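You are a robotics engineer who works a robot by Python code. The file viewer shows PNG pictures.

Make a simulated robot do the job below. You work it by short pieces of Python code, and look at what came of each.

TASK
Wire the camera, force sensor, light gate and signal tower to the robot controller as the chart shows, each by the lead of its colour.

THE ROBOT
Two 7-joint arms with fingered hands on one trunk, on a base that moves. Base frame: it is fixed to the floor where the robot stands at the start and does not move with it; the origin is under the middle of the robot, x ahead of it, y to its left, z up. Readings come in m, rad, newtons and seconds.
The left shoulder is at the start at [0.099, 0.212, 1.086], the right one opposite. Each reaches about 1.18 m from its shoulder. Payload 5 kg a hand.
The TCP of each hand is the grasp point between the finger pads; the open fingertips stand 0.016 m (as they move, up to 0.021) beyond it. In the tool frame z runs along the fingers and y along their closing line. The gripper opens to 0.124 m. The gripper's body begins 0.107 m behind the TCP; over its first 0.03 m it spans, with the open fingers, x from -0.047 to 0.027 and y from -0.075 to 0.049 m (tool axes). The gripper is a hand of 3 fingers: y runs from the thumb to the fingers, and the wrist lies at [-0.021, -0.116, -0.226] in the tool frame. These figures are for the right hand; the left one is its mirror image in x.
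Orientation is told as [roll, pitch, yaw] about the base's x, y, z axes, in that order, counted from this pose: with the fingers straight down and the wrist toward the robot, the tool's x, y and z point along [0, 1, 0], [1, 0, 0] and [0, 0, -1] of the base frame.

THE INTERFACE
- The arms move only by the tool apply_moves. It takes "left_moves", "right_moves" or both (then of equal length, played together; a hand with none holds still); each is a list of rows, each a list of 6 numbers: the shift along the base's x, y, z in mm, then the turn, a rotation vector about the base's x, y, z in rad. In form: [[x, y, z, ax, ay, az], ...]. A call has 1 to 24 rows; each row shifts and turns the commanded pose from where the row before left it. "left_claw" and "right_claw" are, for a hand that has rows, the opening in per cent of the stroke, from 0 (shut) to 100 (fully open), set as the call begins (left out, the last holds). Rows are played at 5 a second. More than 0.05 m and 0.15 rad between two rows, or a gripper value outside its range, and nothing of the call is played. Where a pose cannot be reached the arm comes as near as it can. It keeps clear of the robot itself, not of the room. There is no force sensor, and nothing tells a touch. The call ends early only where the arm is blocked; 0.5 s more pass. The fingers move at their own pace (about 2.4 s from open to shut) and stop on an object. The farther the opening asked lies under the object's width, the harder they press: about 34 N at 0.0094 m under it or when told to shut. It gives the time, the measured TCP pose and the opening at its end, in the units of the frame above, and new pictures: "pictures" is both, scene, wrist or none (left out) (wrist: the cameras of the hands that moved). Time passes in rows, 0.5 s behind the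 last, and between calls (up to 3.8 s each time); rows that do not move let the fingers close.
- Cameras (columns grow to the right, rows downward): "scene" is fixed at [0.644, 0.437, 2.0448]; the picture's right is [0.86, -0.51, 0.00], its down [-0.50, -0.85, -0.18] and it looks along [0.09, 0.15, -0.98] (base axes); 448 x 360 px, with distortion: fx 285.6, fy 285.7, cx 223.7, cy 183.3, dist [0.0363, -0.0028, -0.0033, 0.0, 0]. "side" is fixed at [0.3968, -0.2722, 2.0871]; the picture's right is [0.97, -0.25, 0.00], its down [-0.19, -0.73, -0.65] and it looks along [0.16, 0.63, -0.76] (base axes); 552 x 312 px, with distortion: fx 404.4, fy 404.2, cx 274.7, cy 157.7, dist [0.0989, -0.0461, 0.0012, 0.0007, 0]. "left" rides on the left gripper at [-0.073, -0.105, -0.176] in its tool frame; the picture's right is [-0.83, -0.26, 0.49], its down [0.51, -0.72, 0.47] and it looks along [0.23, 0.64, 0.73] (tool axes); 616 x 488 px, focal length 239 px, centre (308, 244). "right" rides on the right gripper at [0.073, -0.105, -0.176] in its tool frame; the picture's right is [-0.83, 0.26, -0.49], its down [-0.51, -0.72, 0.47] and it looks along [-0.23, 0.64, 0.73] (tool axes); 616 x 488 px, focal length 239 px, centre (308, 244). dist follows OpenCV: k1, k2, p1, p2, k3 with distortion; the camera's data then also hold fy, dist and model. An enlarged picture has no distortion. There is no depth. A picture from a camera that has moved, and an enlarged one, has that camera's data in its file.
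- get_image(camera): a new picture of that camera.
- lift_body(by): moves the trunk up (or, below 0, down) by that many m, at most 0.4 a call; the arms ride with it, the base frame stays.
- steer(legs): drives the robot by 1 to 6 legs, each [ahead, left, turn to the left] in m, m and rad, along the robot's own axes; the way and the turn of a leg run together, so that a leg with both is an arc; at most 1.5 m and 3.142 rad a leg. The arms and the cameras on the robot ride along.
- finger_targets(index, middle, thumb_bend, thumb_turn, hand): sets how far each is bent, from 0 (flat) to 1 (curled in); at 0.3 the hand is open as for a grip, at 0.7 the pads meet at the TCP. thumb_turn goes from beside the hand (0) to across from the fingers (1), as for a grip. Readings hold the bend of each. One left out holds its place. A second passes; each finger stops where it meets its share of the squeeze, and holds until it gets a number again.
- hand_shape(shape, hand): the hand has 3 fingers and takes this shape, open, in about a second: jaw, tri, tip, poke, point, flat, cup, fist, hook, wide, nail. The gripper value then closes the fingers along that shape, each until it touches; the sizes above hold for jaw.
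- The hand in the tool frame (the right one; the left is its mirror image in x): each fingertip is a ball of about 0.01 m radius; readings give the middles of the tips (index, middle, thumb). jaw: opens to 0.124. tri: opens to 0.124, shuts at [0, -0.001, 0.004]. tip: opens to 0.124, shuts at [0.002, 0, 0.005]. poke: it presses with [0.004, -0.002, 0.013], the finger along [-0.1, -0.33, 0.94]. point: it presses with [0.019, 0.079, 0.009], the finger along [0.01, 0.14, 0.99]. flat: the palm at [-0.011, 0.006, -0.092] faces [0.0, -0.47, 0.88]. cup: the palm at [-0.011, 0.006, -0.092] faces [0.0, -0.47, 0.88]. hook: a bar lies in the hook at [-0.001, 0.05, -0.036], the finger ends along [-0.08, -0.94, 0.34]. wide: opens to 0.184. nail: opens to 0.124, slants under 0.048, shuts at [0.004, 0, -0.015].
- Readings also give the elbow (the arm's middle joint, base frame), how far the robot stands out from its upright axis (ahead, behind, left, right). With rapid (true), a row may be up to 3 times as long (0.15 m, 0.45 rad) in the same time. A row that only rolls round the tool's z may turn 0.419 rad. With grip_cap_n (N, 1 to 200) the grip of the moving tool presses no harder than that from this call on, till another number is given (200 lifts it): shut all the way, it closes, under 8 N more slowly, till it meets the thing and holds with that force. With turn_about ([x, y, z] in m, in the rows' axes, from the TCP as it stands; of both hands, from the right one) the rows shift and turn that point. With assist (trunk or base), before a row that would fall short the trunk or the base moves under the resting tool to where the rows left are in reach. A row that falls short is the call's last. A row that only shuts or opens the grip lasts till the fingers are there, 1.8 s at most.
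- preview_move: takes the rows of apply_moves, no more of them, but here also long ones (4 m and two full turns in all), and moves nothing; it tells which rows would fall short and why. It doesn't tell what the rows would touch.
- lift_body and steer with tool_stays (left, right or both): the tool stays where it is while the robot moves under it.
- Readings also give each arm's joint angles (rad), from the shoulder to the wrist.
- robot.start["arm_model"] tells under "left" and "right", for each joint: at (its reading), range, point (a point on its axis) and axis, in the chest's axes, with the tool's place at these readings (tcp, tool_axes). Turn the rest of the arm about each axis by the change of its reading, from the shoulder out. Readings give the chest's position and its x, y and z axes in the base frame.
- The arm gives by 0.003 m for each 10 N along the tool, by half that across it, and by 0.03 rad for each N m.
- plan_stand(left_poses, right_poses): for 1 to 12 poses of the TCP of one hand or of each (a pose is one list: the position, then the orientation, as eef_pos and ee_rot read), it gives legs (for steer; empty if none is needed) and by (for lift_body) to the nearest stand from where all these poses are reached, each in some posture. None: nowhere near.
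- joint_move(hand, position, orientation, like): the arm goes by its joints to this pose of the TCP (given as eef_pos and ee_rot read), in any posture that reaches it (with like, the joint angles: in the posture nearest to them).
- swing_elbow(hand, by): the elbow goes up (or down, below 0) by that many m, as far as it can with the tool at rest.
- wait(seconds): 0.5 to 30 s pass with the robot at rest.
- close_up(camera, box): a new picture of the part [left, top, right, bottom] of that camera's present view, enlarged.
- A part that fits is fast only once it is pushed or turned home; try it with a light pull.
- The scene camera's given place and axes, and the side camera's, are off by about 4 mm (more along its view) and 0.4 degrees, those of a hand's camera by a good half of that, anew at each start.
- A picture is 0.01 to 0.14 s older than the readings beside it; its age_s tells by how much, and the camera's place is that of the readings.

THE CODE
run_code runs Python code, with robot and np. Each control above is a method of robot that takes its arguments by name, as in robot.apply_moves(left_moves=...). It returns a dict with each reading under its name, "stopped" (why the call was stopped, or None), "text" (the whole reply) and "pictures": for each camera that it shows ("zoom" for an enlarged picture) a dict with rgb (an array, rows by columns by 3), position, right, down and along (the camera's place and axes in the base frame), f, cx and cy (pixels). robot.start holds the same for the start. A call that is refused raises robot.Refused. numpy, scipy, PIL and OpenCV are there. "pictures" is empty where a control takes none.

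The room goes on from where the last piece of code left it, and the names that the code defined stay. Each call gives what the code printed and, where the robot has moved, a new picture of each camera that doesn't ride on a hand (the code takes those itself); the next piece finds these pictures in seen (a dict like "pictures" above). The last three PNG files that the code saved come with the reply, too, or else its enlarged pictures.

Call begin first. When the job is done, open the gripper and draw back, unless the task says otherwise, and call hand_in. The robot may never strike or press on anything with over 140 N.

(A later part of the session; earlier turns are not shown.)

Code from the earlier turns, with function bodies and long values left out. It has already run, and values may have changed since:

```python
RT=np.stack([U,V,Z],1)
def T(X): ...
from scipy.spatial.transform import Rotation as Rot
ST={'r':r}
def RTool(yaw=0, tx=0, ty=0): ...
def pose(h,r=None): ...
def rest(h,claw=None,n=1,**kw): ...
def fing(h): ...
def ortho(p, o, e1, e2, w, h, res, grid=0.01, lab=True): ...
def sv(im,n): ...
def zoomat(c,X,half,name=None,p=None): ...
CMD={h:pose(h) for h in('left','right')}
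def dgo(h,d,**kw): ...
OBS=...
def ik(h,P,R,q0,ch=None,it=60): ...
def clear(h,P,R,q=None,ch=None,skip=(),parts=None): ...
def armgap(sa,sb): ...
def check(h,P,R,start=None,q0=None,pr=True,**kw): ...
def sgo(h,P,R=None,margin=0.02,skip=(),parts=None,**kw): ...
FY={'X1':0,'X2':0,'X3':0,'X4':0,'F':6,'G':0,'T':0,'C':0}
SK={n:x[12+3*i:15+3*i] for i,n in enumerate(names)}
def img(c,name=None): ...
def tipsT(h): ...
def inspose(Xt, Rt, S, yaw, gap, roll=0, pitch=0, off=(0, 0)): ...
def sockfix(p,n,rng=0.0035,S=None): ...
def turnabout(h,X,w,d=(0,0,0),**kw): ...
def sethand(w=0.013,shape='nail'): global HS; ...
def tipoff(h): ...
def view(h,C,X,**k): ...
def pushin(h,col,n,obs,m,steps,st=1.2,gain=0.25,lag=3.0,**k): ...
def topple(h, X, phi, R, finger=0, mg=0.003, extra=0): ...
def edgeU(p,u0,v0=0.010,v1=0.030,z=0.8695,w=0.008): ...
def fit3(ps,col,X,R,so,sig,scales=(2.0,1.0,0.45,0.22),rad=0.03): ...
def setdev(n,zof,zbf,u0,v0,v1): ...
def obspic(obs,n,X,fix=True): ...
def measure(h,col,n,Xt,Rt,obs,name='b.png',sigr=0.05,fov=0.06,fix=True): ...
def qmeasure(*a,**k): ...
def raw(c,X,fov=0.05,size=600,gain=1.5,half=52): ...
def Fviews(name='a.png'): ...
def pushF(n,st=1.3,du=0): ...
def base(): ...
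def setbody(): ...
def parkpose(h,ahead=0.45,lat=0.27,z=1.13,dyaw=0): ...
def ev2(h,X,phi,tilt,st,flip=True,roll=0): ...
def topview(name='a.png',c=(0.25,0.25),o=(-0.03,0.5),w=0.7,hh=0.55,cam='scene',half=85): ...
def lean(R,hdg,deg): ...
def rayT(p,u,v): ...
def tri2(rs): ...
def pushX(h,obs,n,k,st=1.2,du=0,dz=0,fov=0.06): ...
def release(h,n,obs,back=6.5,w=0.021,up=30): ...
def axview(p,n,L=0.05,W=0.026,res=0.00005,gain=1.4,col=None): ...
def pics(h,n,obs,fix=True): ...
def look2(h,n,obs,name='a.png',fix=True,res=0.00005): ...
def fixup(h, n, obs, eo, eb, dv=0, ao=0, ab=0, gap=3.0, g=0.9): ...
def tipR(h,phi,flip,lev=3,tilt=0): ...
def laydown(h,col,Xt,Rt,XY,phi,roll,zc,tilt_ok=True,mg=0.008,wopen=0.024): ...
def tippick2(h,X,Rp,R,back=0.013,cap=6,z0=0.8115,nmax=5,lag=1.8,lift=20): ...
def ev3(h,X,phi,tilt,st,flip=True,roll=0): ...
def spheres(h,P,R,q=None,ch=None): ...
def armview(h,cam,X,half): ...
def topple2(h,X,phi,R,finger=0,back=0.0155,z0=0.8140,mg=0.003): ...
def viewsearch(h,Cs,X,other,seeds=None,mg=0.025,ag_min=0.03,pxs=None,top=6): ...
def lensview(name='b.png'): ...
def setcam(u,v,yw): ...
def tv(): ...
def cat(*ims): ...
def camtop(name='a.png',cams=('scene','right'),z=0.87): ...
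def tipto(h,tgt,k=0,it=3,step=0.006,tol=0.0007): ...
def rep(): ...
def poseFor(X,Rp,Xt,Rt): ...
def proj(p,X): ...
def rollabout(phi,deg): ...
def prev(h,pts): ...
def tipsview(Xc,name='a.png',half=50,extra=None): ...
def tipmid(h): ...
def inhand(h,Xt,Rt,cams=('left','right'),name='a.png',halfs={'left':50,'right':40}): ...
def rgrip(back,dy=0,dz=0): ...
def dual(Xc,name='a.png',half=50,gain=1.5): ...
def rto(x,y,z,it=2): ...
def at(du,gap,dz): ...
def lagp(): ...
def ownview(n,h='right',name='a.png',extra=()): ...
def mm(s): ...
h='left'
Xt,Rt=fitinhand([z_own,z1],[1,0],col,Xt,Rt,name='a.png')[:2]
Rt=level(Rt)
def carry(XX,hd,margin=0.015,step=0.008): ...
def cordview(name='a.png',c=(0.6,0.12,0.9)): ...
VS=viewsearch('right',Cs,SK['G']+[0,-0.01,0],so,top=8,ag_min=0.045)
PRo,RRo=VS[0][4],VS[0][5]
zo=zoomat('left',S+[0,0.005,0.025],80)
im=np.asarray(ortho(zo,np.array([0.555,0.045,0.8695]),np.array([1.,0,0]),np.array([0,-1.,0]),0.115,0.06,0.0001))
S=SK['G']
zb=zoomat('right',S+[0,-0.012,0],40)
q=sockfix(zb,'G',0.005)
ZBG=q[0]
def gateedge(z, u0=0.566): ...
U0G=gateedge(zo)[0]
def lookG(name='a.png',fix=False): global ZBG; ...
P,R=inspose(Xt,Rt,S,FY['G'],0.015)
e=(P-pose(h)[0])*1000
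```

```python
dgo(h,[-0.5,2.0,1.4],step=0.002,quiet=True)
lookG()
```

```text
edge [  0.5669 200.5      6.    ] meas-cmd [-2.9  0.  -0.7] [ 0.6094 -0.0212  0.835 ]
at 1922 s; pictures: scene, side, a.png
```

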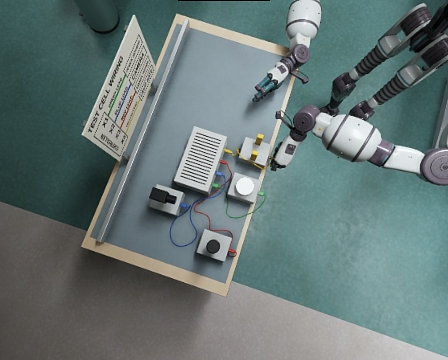

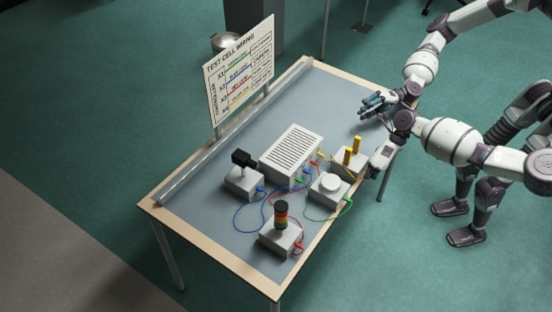

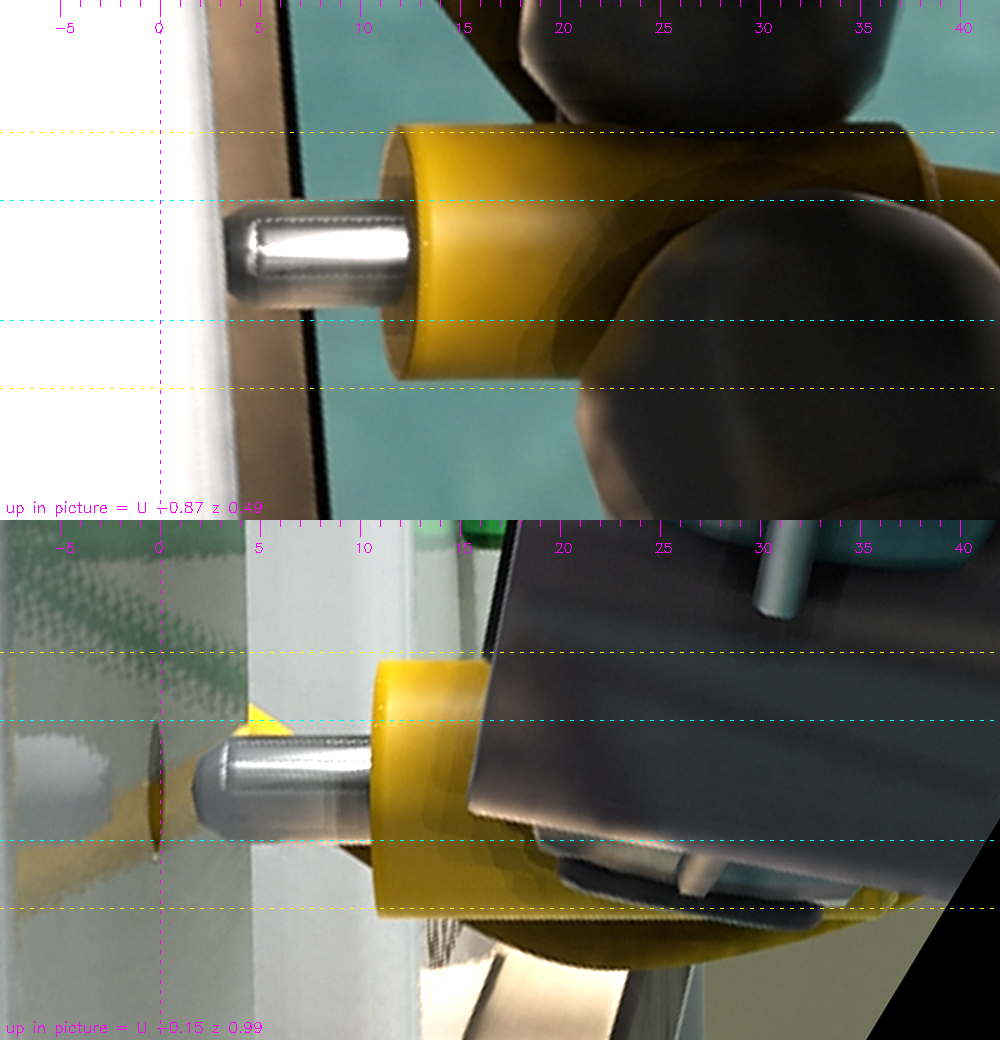

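```python
dgo(h,[0.4,1.8,0.1],step=0.002,quiet=True)
lookG()
```

```text
edge [  0.5655 203.      24.75  ] meas-cmd [-1.2 -0.4 -0.2] [ 0.6115 -0.0198  0.8356]
at 1922 s; pictures: scene, side, a.png
```

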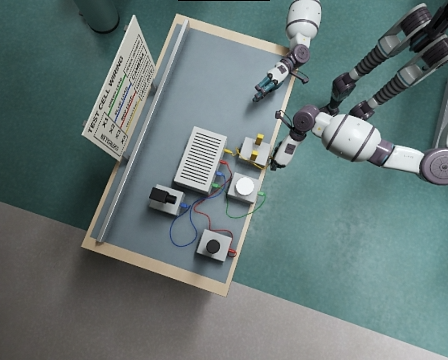

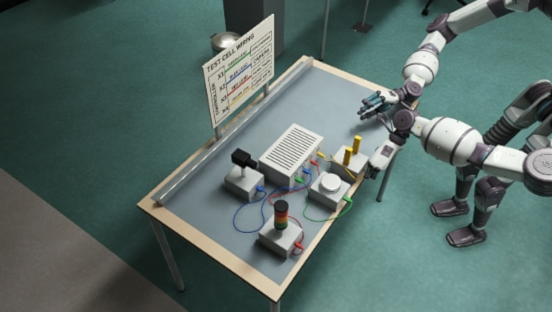

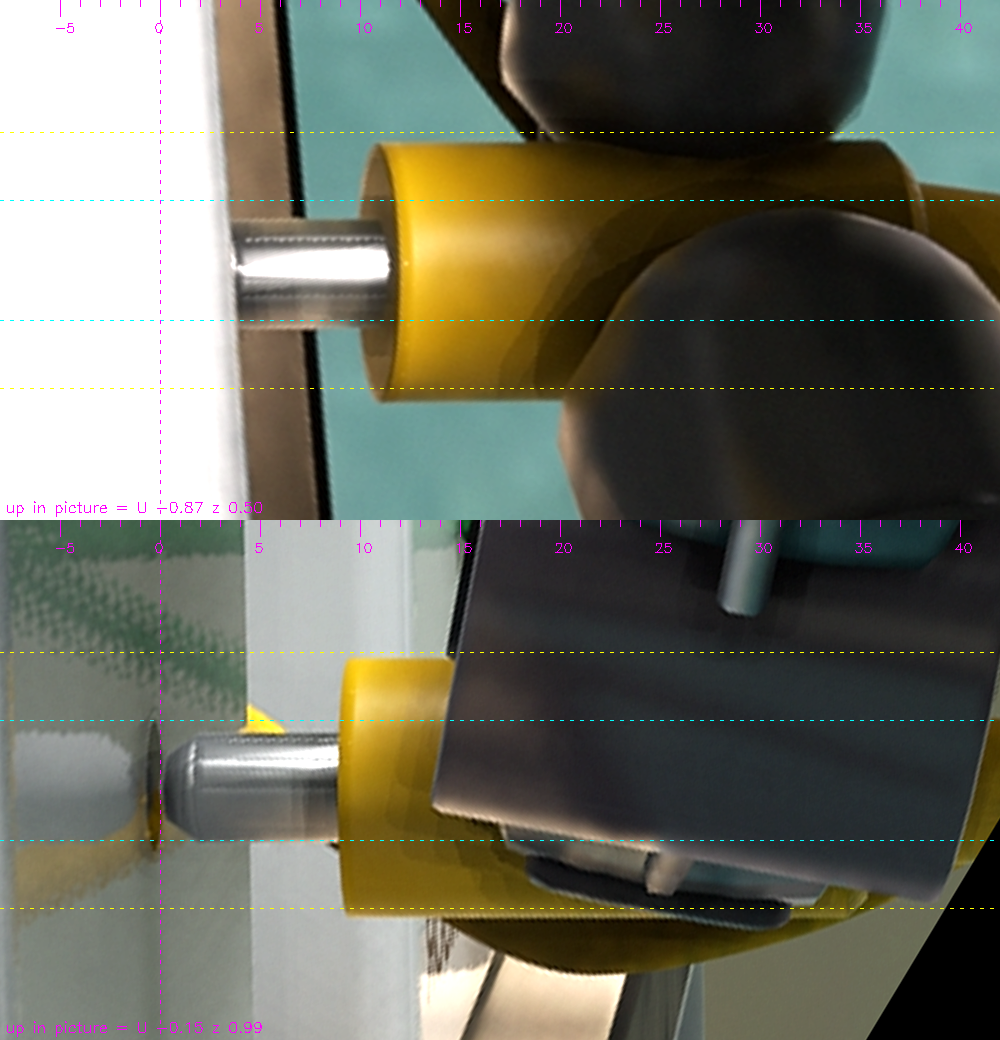

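```python
dgo(h,[-0.5,1.5,0],step=0.002,quiet=True); print((pose(h)[0]-CMD[h][0])*1000)
dgo(h,[0,1.4,0],step=0.002,quiet=True)
lookG(); fing(h)
```

```text
[-0.0411 -1.1436 -1.4506]
edge [  0.5637 200.       8.5   ] meas-cmd [-1.7 -0.6 -0.5] [ 0.6105 -0.0171  0.8353]
nail 0.003 [0.75, 1.0, 0.5, 1.0] [[-0.0068, 0.0116, -0.014], [0.0128, -0.0014, -0.0707], [-0.0029, -0.0155, -0.0157]]
at 1923 s; pictures: scene, side, a.png
```

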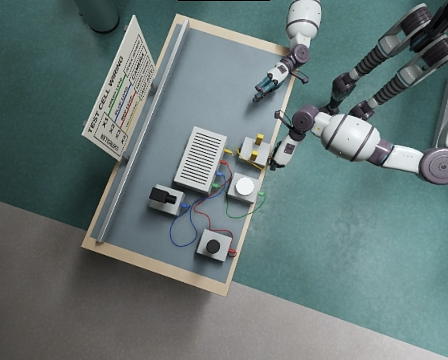

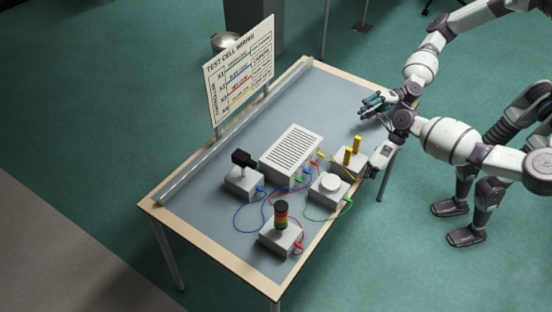

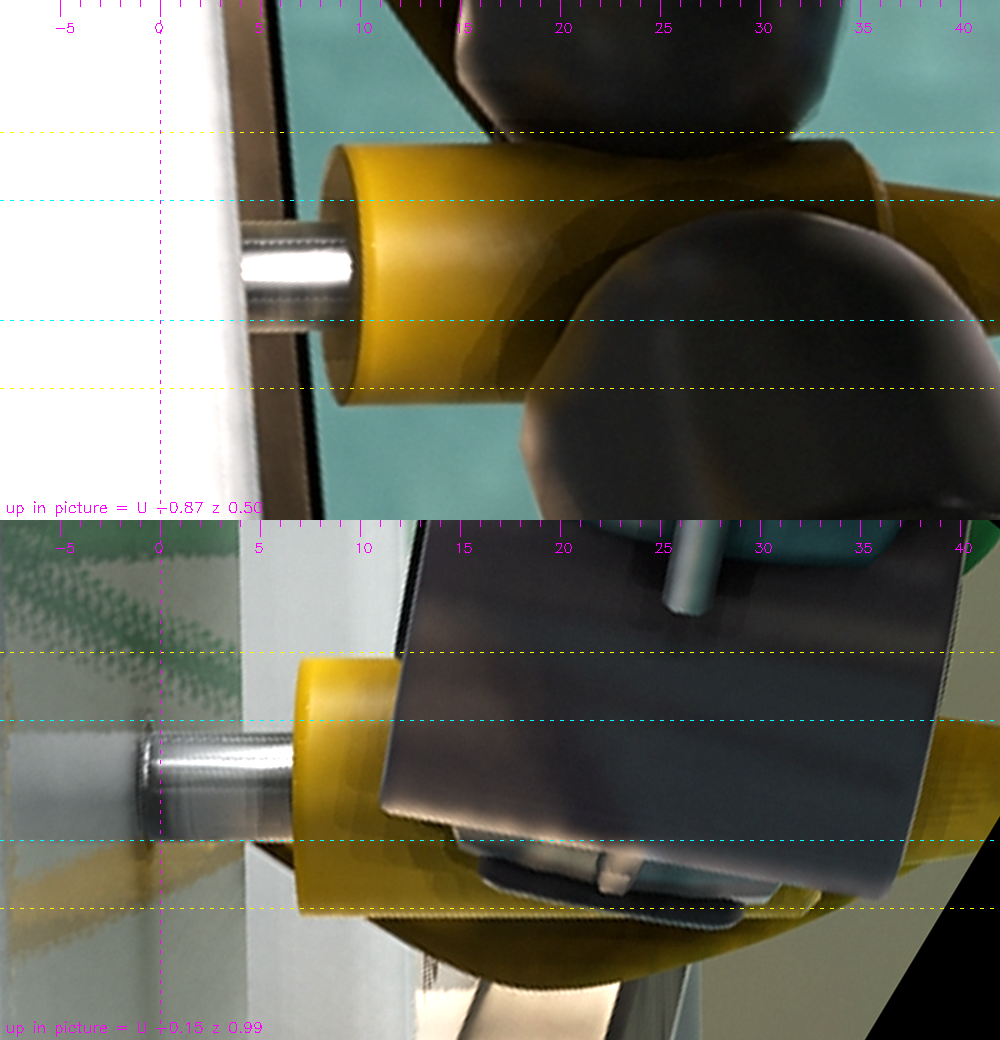

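```python
rest(h,0,grip_cap_n=16)
for i in range(2):
    dgo(h,[-0.25,1.3,0],step=0.002,quiet=True); print((pose(h)[0]-CMD[h][0])*1000)
lookG(); fing(h)
```

```text
[-2.283  -0.9126 -0.4506]
[-2.0865 -1.5075 -0.4506]
edge [  0.5665 209.5     23.5   ] meas-cmd [-2.1 -1.5 -0.5] [ 0.6096 -0.0154  0.8353]
nail 0.0021 [0.75, 1.0, 0.5, 1.0] [[-0.0074, 0.0095, -0.0127], [0.0128, -0.0014, -0.0707], [-0.002, -0.0148, -0.0156]]
at 1925 s; pictures: scene, side, a.png
```

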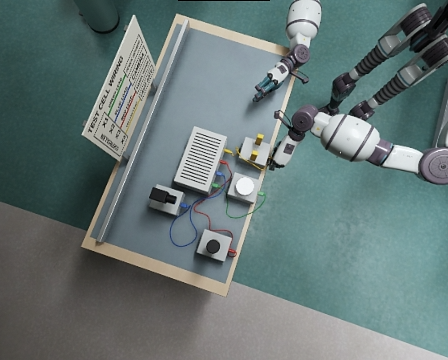

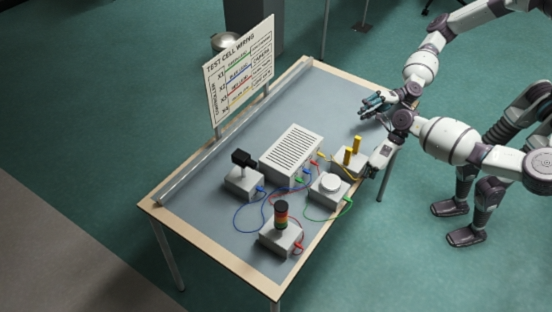

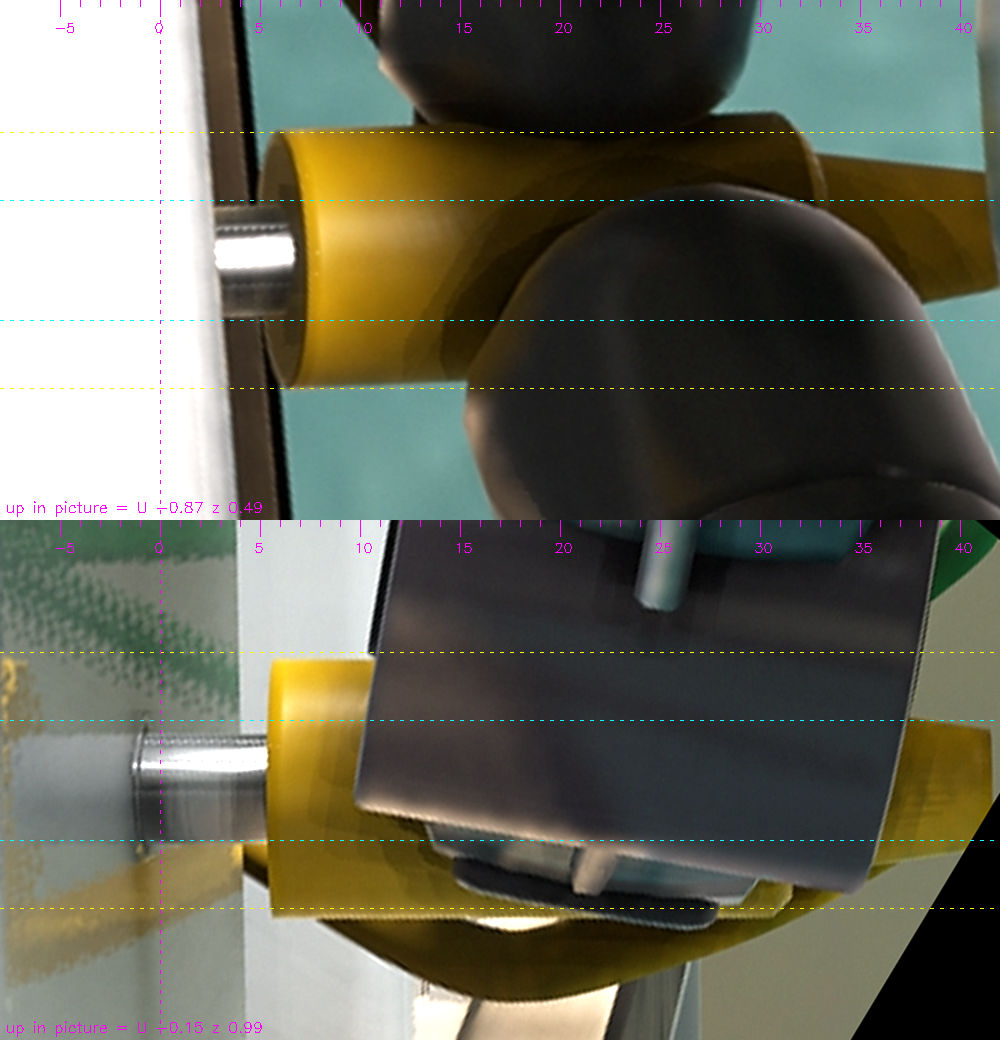

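```python
for du in (0.6,0.1,0):
    dgo(h,[du,1.2,0],step=0.002,quiet=True); print((pose(h)[0]-CMD[h][0])*1000)
lookG(); fing(h)
```

```text
[-2.0136 -2.2309  0.3494]
[-1.994  -3.1382 -0.1506]
[-1.82   -3.8286  0.3494]
edge [  0.5655 220.5     24.75  ] meas-cmd [-1.8 -3.8  0.3] [ 0.6106 -0.0141  0.8361]
nail 0.0018 [0.75, 1.0, 0.5, 1.0] [[-0.0074, 0.0099, -0.0141], [0.0128, -0.0014, -0.0707], [-0.0022, -0.0149, -0.0161]]
at 1926 s; pictures: scene, side, a.png
```

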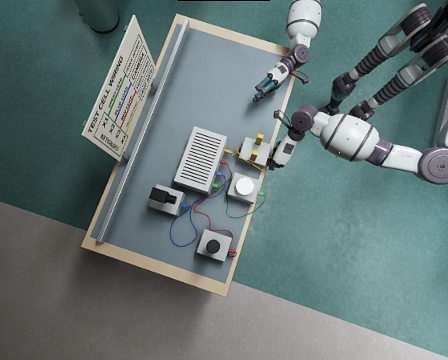

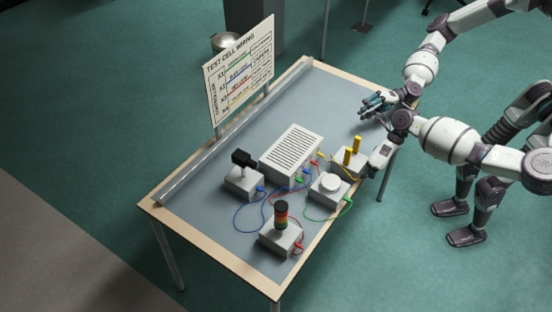

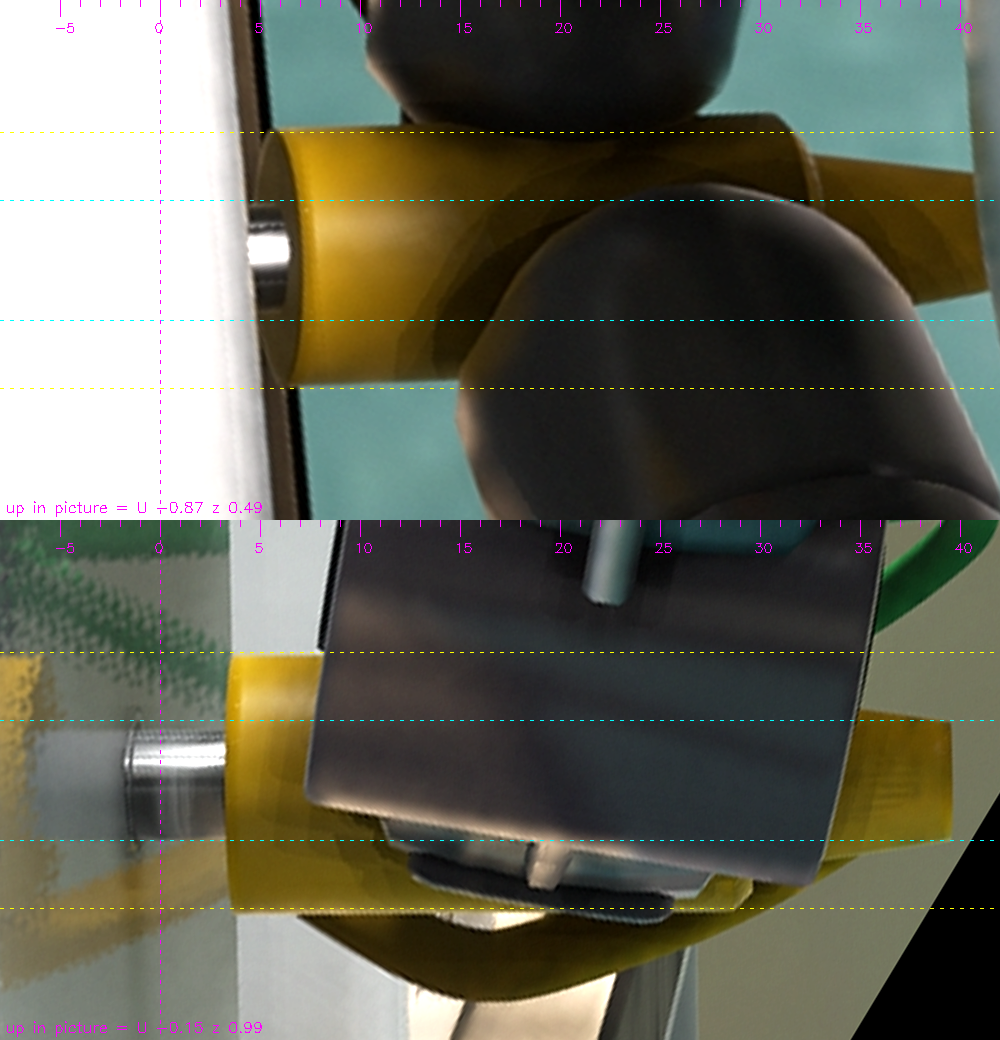

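```python
for du in (0.4,0.1):
    dgo(h,[du,1.3,-0.1],step=0.002,quiet=True); print((pose(h)[0]-CMD[h][0])*1000)
lookG(); fing(h)
```

```text
[-2.2628 -4.5645  0.3494]
[-1.7211 -4.0429 -0.3506]
edge [  0.5662 196.5     15.5   ] meas-cmd [-1.7 -4.  -0.4] [ 0.6112 -0.0117  0.8352]
nail 0.0018 [0.75, 1.0, 0.5, 1.0] [[-0.0076, 0.0104, -0.0134], [0.0128, -0.0014, -0.0707], [-0.0021, -0.0131, -0.0159]]
at 1927 s; pictures: scene, side, a.png
```

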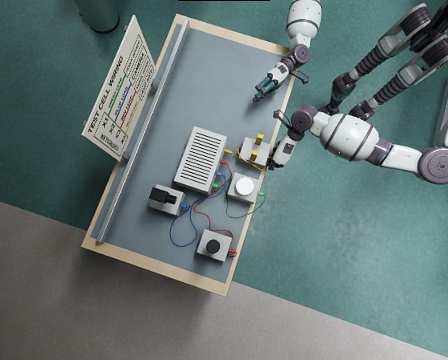

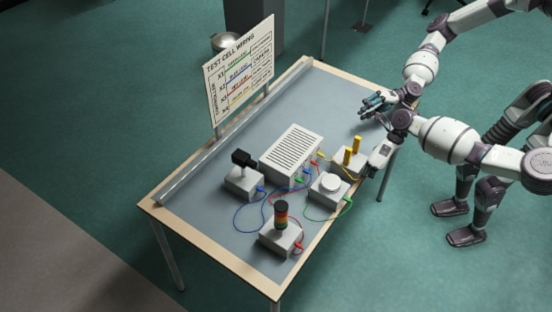

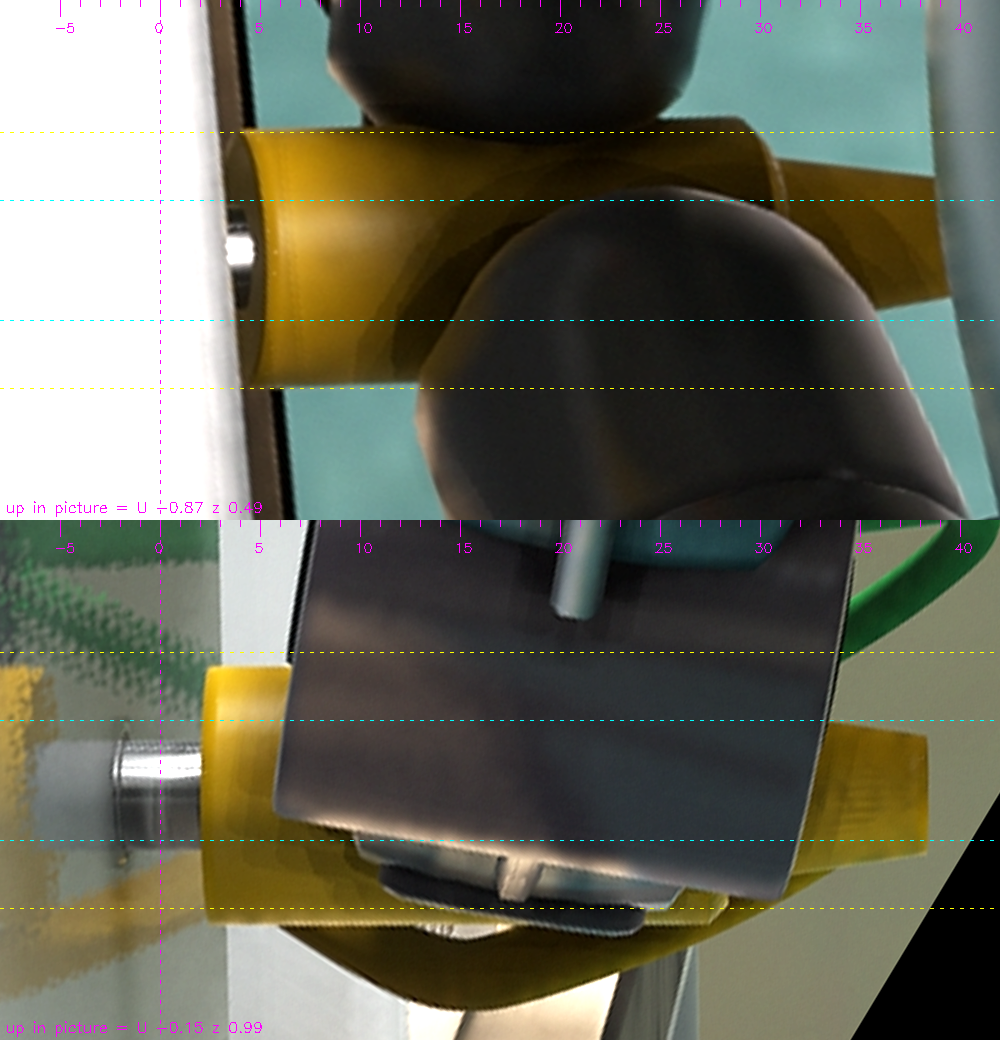

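```python
for du in (0.3,0.0):
    dgo(h,[du,1.4,0],step=0.002,quiet=True); print((pose(h)[0]-CMD[h][0])*1000)
lookG(); fing(h)
```

```text
[-2.811  -3.4464 -0.9506]
[-2.3023 -5.9424 -0.4506]
edge [  0.5642 197.       7.75  ] meas-cmd [-2.3 -5.9 -0.5] [ 0.6109 -0.0108  0.8351]
nail 0.0017 [0.75, 1.0, 0.5, 1.0] [[-0.0076, 0.0104, -0.0134], [0.0128, -0.0014, -0.0707], [-0.0021, -0.0131, -0.0159]]
at 1928 s; pictures: scene, side, a.png
```

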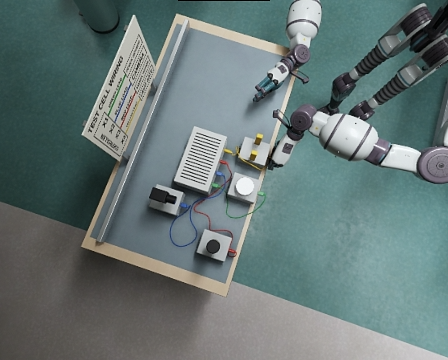

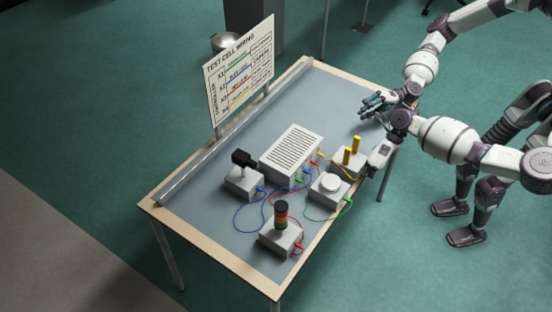

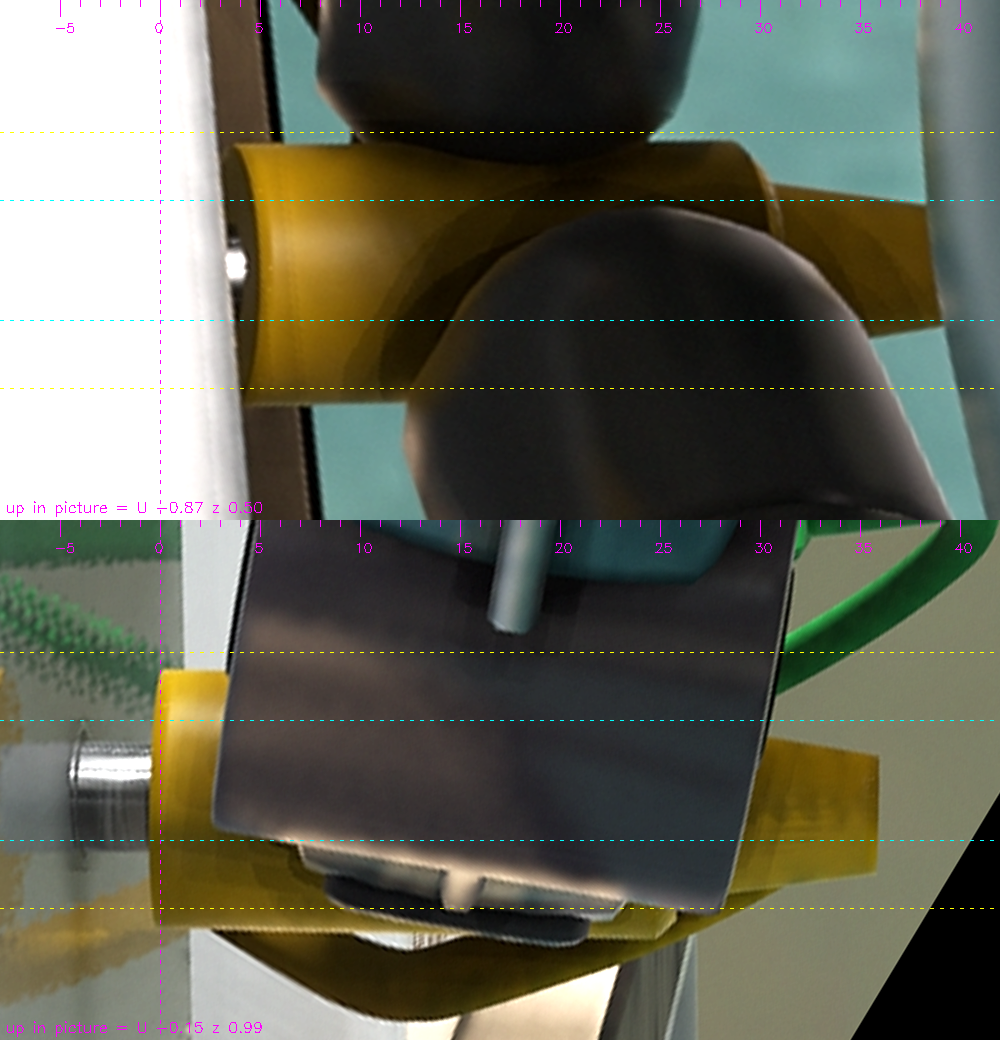

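```python
dgo(h,[0,-3.5,0.4],step=0.002,quiet=True)
SK['G']=np.array([0.6135,0.0142,0.845]); OBS['gate']=('box',[0.6135,0.073,0.835],[0.049,0.059,0.035],0.1)
OBS['post1']=('box',[0.578,0.073,0.915],[0.009,0.012,0.045],0); OBS['post2']=('box',[0.649,0.073,0.915],[0.009,0.012,0.045],0)
sethand(0.0128,'nail'); so=spheres('left',*pose('left'),np.array(ST['r']['left_joint angles']))
rest('right',0,n=3,grip_cap_n=20); fing('right')
sethand(0.002,'tip')
q0=np.array(ST['r']['right_joint angles'])
mid=np.array([0.627,0.132+0.0135,0.845])
out=[]
for yaw in [50,70,90,110,130]:
  for hd in [180,195,210,225]:
    for dg in [25,40,55]:
        R=lean(RTool(yaw),hd,dg); P=mid-R@tipoff('right')
        q,e=ik('right',P,R,q0,it=100)[:2]
        if e>0.001: continue
        c=clear('right',P,R,q,skip=('gate',)); c2=clear('right',P,R,q,skip=tuple(k for k in OBS if k!='gate'))
        ag=armgap(spheres('right',P,R,q),so)
        out.append((round(min(c[0],ag[0]-0.015),3),yaw,hd,dg,c,c2,ag,np.round(q,2)))
for o_ in sorted([o_ for o_ in out if o_[5][2]=='tips'],key=lambda o:-o[0])[:10]: print(o_)
```

```text
tip 0.0 [0.7, 1.0, 0.7, 1.0] [[0.0035, 0.0081, 0.0051], [-0.0137, -0.0034, -0.0709], [0.0007, -0.006, 0.0036]]
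(-0.0, 90, 210, 55, (-0.0, 'ctl', 'mid'), (0.002, 'gate', 'tips'), (0.132, 'thumb1', 'thumb1'), array([ 0.86,  0.21, -0.46,  0.98, -1.08,  0.74,  1.87]))
(-0.003, 90, 225, 40, (-0.003, 'ctl', 'mid'), (0.0022, 'gate', 'tips'), (0.118, 'cam', 'cam'), array([ 1.34,  0.45, -1.5 ,  1.  , -0.35,  0.46,  1.94]))
(-0.006, 90, 225, 55, (-0.0057, 'ctl', 'mid'), (0.0015, 'gate', 'tips'), (0.131, 'tips', 'thumb1'), array([ 0.99,  0.25, -0.66,  0.83, -0.95,  0.83,  2.04]))
(-0.013, 70, 225, 55, (-0.0129, 'ctl', 'mid'), (-0.0015, 'gate', 'tips'), (0.12, 'cam', 'cam'), array([ 1.2 ,  0.46, -1.33,  1.04, -0.29,  0.36,  2.15]))
at 1932 s; pictures: scene, side
```

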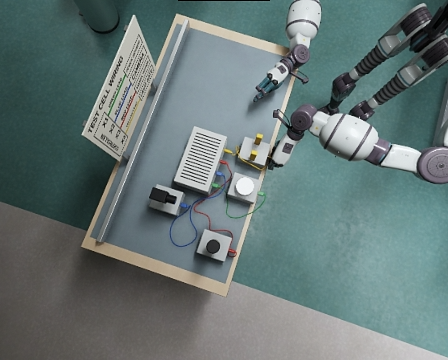

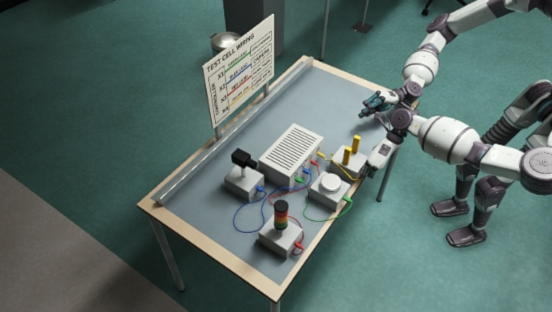

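```python
def srch(mid,yaws,hds,dgs,top=6):
    out=[]
    for yaw in yaws:
      for hd in hds:
        for dg in dgs:
            R=lean(RTool(yaw),hd,dg); P=mid-R@tipoff('right')
            c0=clear('right',P,R,None,skip=('gate',)) if False else None
            q,e=ik('right',P,R,q0,it=60)[:2]
            if e>0.001: continue
            sp=spheres('right',P,R,q)
            c=clear('right',P,R,q,skip=('gate',)); c2=clear('right',P,R,q,skip=tuple(k for k in OBS if k!='gate'))
            ag=armgap(sp,so)
            if c2[2]=='tips' or c2[0]>-0.001: out.append((round(min(c[0],ag[0]-0.015),3),yaw,hd,dg,c,c2,ag,np.round(q,2)))
    out=sorted(out,key=lambda o:-o[0])
    for o_ in out[:top]: print(o_)
    return out
print('back'); o1=srch(np.array([0.636,0.145,0.856]),[70,85,100,115],[190,200,210,220],[30,45,60])
print('top'); o2=srch(np.array([0.622,0.114,0.883]),[70,90,110,130],[190,210,230,250],[25,40,55])
```

```text
back
(0.021, 115, 210, 45, (0.0205, 'ctl', 'mid'), (-0.0025, 'gate', 'tips'), (0.104, 'idx4', 'cam'), array([ 1.  ,  0.26, -0.61,  0.91, -1.1 ,  0.95,  1.61]))
(0.017, 100, 200, 45, (0.0166, 'ctl', 'mid'), (-0.0003, 'gate', 'tips'), (0.1, 'idx4', 'cam'), array([ 0.89,  0.32, -0.64,  1.13, -1.17,  0.63,  1.82]))
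(0.015, 85, 190, 30, (0.0145, 'ctl', 'mid'), (0.0004, 'gate', 'thumb1'), (0.079, 'cam', 'cam'), array([ 1.44,  0.55, -1.69,  1.35,  0.  , -0.09,  1.47]))
(0.015, 85, 190, 45, (0.0148, 'ctl', 'mid'), (0.0005, 'gate', 'thumb1'), (0.093, 'palm', 'cam'), array([ 0.95,  0.47, -0.97,  1.3 , -0.99,  0.16,  1.96]))
(0.015, 115, 220, 45, (0.0153, 'ctl', 'mid'), (-0.0022, 'gate', 'tips'), (0.116, 'idx4', 'cam'), array([ 1.06,  0.24, -0.65,  0.78, -1.05,  1.05,  1.67]))
(0.013, 100, 220, 30, (0.0135, 'ctl', 'mid'), (-0.0008, 'gate', 'idx1'), (0.109, 'palm', 'cam'), array([ 1.5 ,  0.47, -1.75,  1.08, -0.25,  0.42,  1.78]))
top
(0.023, 110, 230, 40, (0.023, 'post2', 'tips'), (-0.0041, 'gate', 'tips'), (0.098, 'idx4', 'cam'), array([ 1.24,  0.37, -1.17,  0.92, -0.73,  0.81,  1.89]))
(0.022, 110, 250, 40, (0.0223, 'post1', 'idx1'), (-0.0027, 'gate', 'tips'), (0.102, 'idx1', 'thumb4'), array([ 1.45,  0.28, -1.58,  0.69, -0.37,  0.97,  1.93]))
(0.02, 90, 210, 40, (0.0197, 'post2', 'thumb1'), (-0.0041, 'gate', 'tips'), (0.074, 'palm', 'cam'), array([ 1.31,  0.53, -1.47,  1.26, -0.37,  0.2 ,  1.83]))
(0.02, 90, 230, 25, (0.02, 'post2', 'tips'), (-0.0009, 'gate', 'tips'), (0.048, 'cam', 'cam'), array([ 1.86,  0.32, -2.33,  1.21,  0.62,  0.26,  1.51]))
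(0.02, 90, 250, 25, (0.0201, 'post2', 'tips'), (0.0004, 'gate', 'tips'), (0.053, 'cam', 'cam'), array([ 1.93,  0.19, -2.56,  1.09,  0.63,  0.44,  1.76]))
(0.019, 90, 210, 25, (0.019, 'post2', 'thumb1'), (-0.0019, 'gate', 'tips'), (0.045, 'cam', 'cam'), array([ 1.73,  0.44, -2.06,  1.31,  0.42,  0.06,  1.41]))
at 1932 s; pictures: none, as the robot has not moved
```

```python
RRb=lean(RTool(102),203,45); Pb=np.array([0.634,0.152,0.856])-RRb@tipoff('right')
way=[(np.array([0.80,0.20,0.93]),CMD['right'][1]),(np.array([0.75,0.19,0.93]),RRb),(Pb+[0.05,0.012,0.02],RRb),(Pb,RRb)]
prev_=CMD['right']; qq=np.array(ST['r']['right_joint angles']); ok=True
for w_ in way:
    c_=check('right',w_[0],w_[1],start=prev_,q0=qq); prev_=w_; qq=c_[2]; ok&=(c_[0][0]>0.004 and c_[3][0]>0.03 and c_[1]<0.002)
if ok:
    for w_ in way[:3]: sgo('right',w_[0],w_[1],margin=0.006,step=0.015,quiet=True)
    print(tipsT('right'),ST['r']['right_joint angles']); lagp()
    sv(cat(img('right')['rgb'],zoomat('scene',np.array([0.64,0.15,0.86]),30)['rgb']),'a.png')
```

```text
check right (0.0679, 'table', 'fore') ikerr 0.0000 arms (0.12, 'idx2', 'cam') q [ 0.69  0.73 -0.94  1.78 -1.22 -0.62  1.9 ]
check right (0.0941, 'table', 'fore') ikerr 0.0002 arms (0.12, 'idx2', 'cam') q [ 0.84  0.57 -0.61  1.4  -1.12  0.7   1.98]
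check right (0.024, 'gate', 'tips') ikerr 0.0000 arms (0.104, 'idx4', 'cam') q [ 0.87  0.42 -0.63  1.22 -1.14  0.69  1.86]
check right (0.0063, 'gate', 'idx1') ikerr 0.0000 arms (0.103, 'idx4', 'cam') q [ 0.92  0.31 -0.63  1.07 -1.14  0.7   1.79]
[[0.6794 0.1633 0.8777]
 [0.6895 0.1675 0.8686]] [0.88, 0.431, -0.656, 1.21, -1.101, 0.682, 1.843]
L [-1.5 -2.9 -1.7] [ 0.6016 -0.007   0.8493] R [ 1.4  2.4 -3.8] [0.1633 0.1675]
at 1937 s; pictures: scene, side, a.png
```

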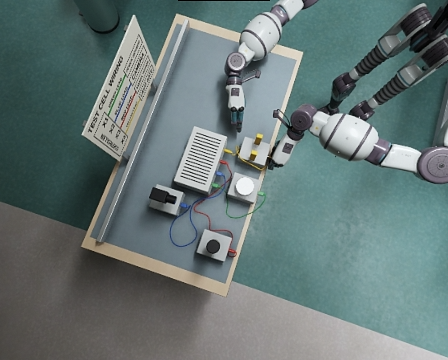

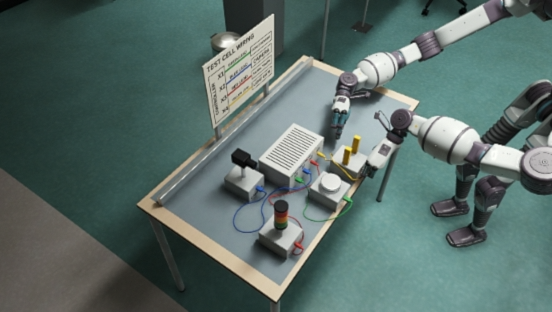

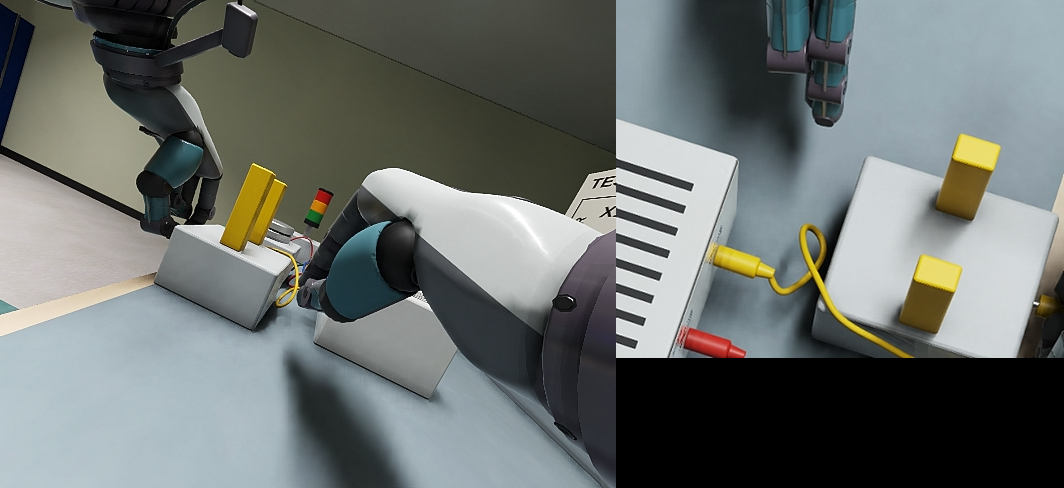

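```python
sgo('right',Pb+[0.001,0,0.001],RRb,margin=0.003,step=0.008,quiet=True); lagp(); print(tipsT('right'))
dgo('right',[0,-6,0],step=0.003,quiet=True); lagp()
dgo('right',[0,-2,0],step=0.002,quiet=True); lagp(); print(tipsT('right'))
def ownG(name='a.png'):
    z2=zoomat('left',SK['G']+[0,-0.015,0],52)
    sv(cat(np.asarray(axview(z2,'G')),raw('right',np.array([0.628,0.135,0.855]),fov=0.08,size=600)),name)
ownG()
```

```text
L [-1.5 -2.9 -1.7] [ 0.6016 -0.007   0.8493] R [-0.6  0.9 -1.3] [0.1499 0.1541]
[[0.6285 0.1499 0.8612]
 [0.6385 0.1541 0.8521]]
L [-1.5 -2.9 -1.6] [ 0.6016 -0.007   0.8494] R [ 1.1  1.3 -1.1] [0.1443 0.1485]
L [-1.3 -2.9 -1.7] [ 0.6017 -0.007   0.8493] R [-0.4  0.6 -0. ] [0.1416 0.1458]
[[0.6286 0.1416 0.8625]
 [0.6387 0.1458 0.8534]]
at 1941 s; pictures: scene, side, a.png
```

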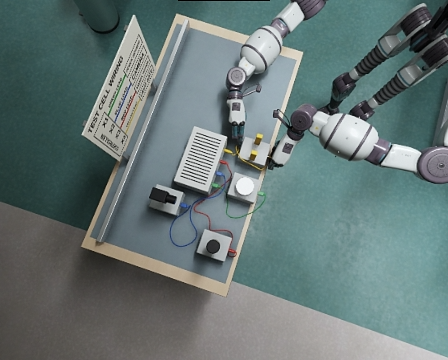

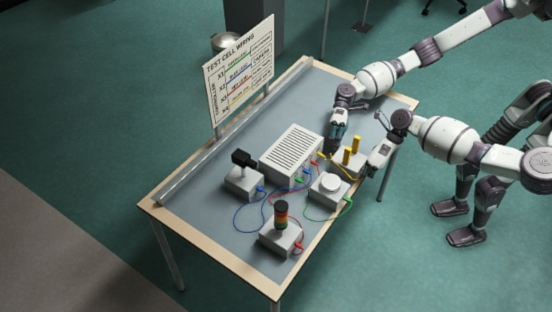

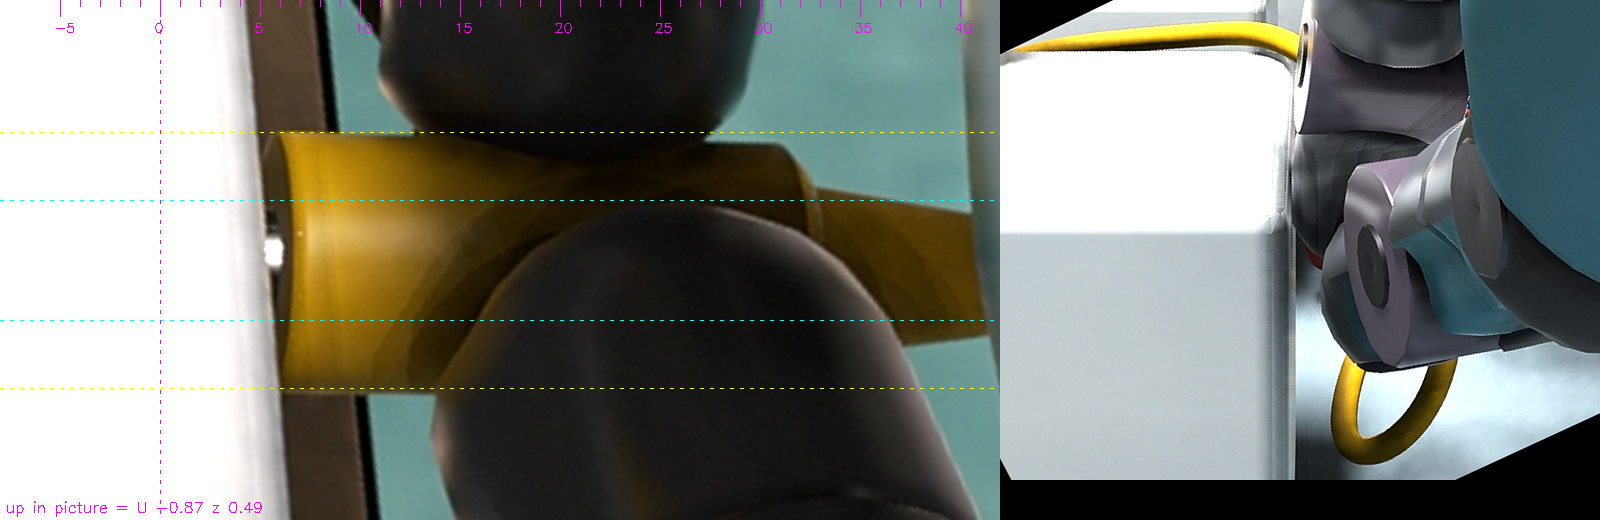

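```python
dgo('right',[0,0,-3],step=0.002,quiet=True)
for i in range(3):
    dgo('right',[0,-1.6,0],step=0.002,quiet=True)
    dgo('left',[-0.1,1.3,0.2],step=0.002,quiet=True); lagp()
ownG()
```

```text
L [-1.3 -4.1 -1.9] [ 0.6017 -0.0069  0.8493] R [-0.4  1.8  0.2] [0.1412 0.1454]
L [-1.2 -3.3 -0.2] [ 0.6017 -0.0049  0.8512] R [-0.   3.  -0.5] [0.1409 0.1449]
L [-1.4 -3.3 -1.7] [ 0.6014 -0.0035  0.8499] R [ 0.2  4.3 -0.3] [0.1406 0.1446]
at 1944 s; pictures: scene, side, a.png
```

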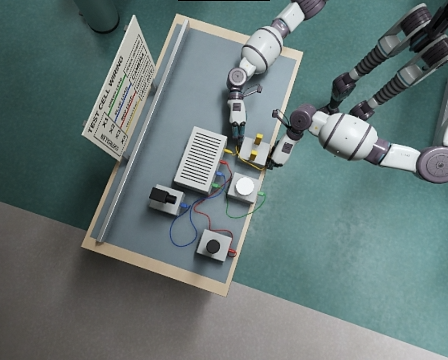

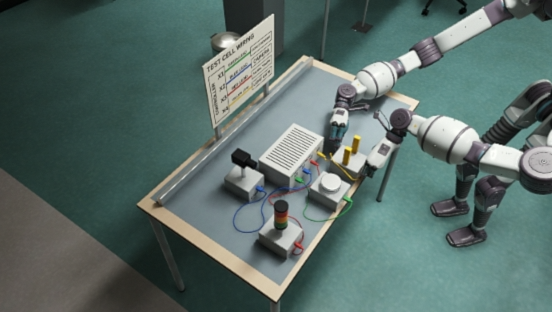

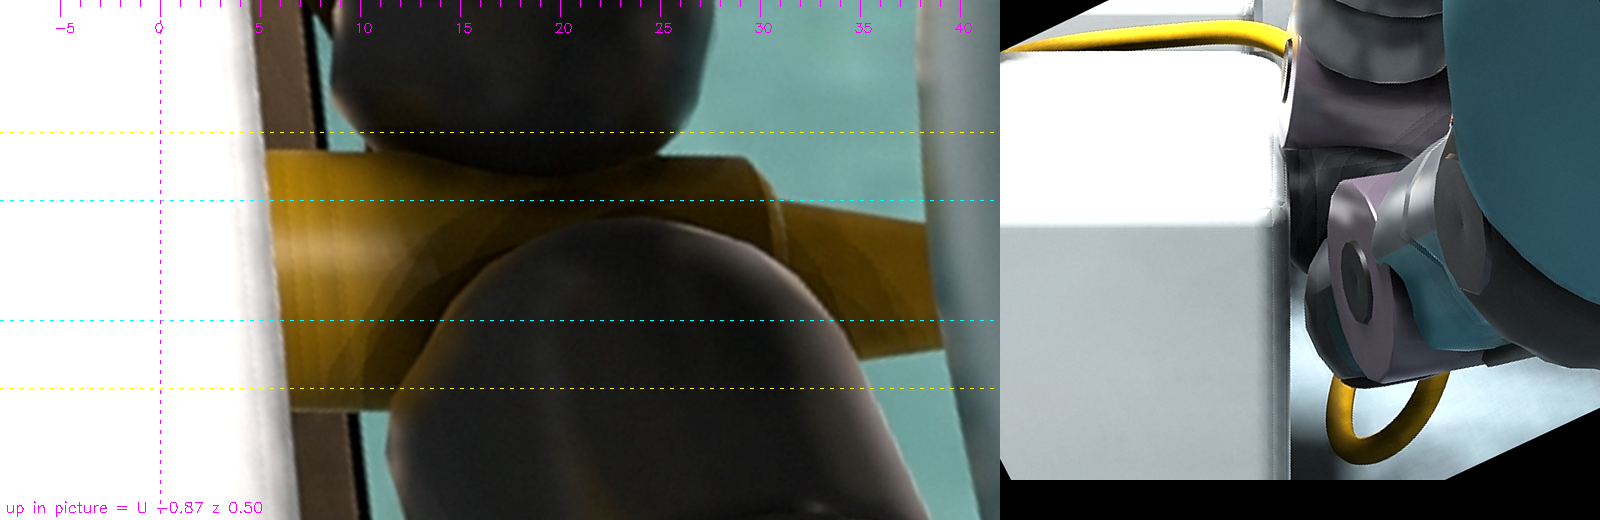

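```python
dgo('right',[0,-1.2,0],step=0.002,quiet=True)
for i in range(3):
    dgo('left',[0,1.3,0.1],step=0.002,quiet=True); lagp()
ownG(); fing('left')
```

```text
L [-1.5 -2.6 -1.5] [ 0.6013 -0.0015  0.8502] R [-0.   5.   0.3] [0.1401 0.1451]
L [-1.6 -3.6 -1.5] [ 0.6014 -0.      0.8496] R [-0.   5.   0.3] [0.1401 0.1451]
L [-1.5 -5.1 -3.1] [ 0.6015 -0.0003  0.8481] R [-0.   5.   0.3] [0.1401 0.1451]
nail 0.002 [0.75, 1.0, 0.5, 1.0] [[-0.0084, 0.0094, -0.0131], [0.0128, -0.0014, -0.0707], [-0.0027, -0.0151, -0.0161]]
at 1946 s; pictures: scene, side, a.png
```

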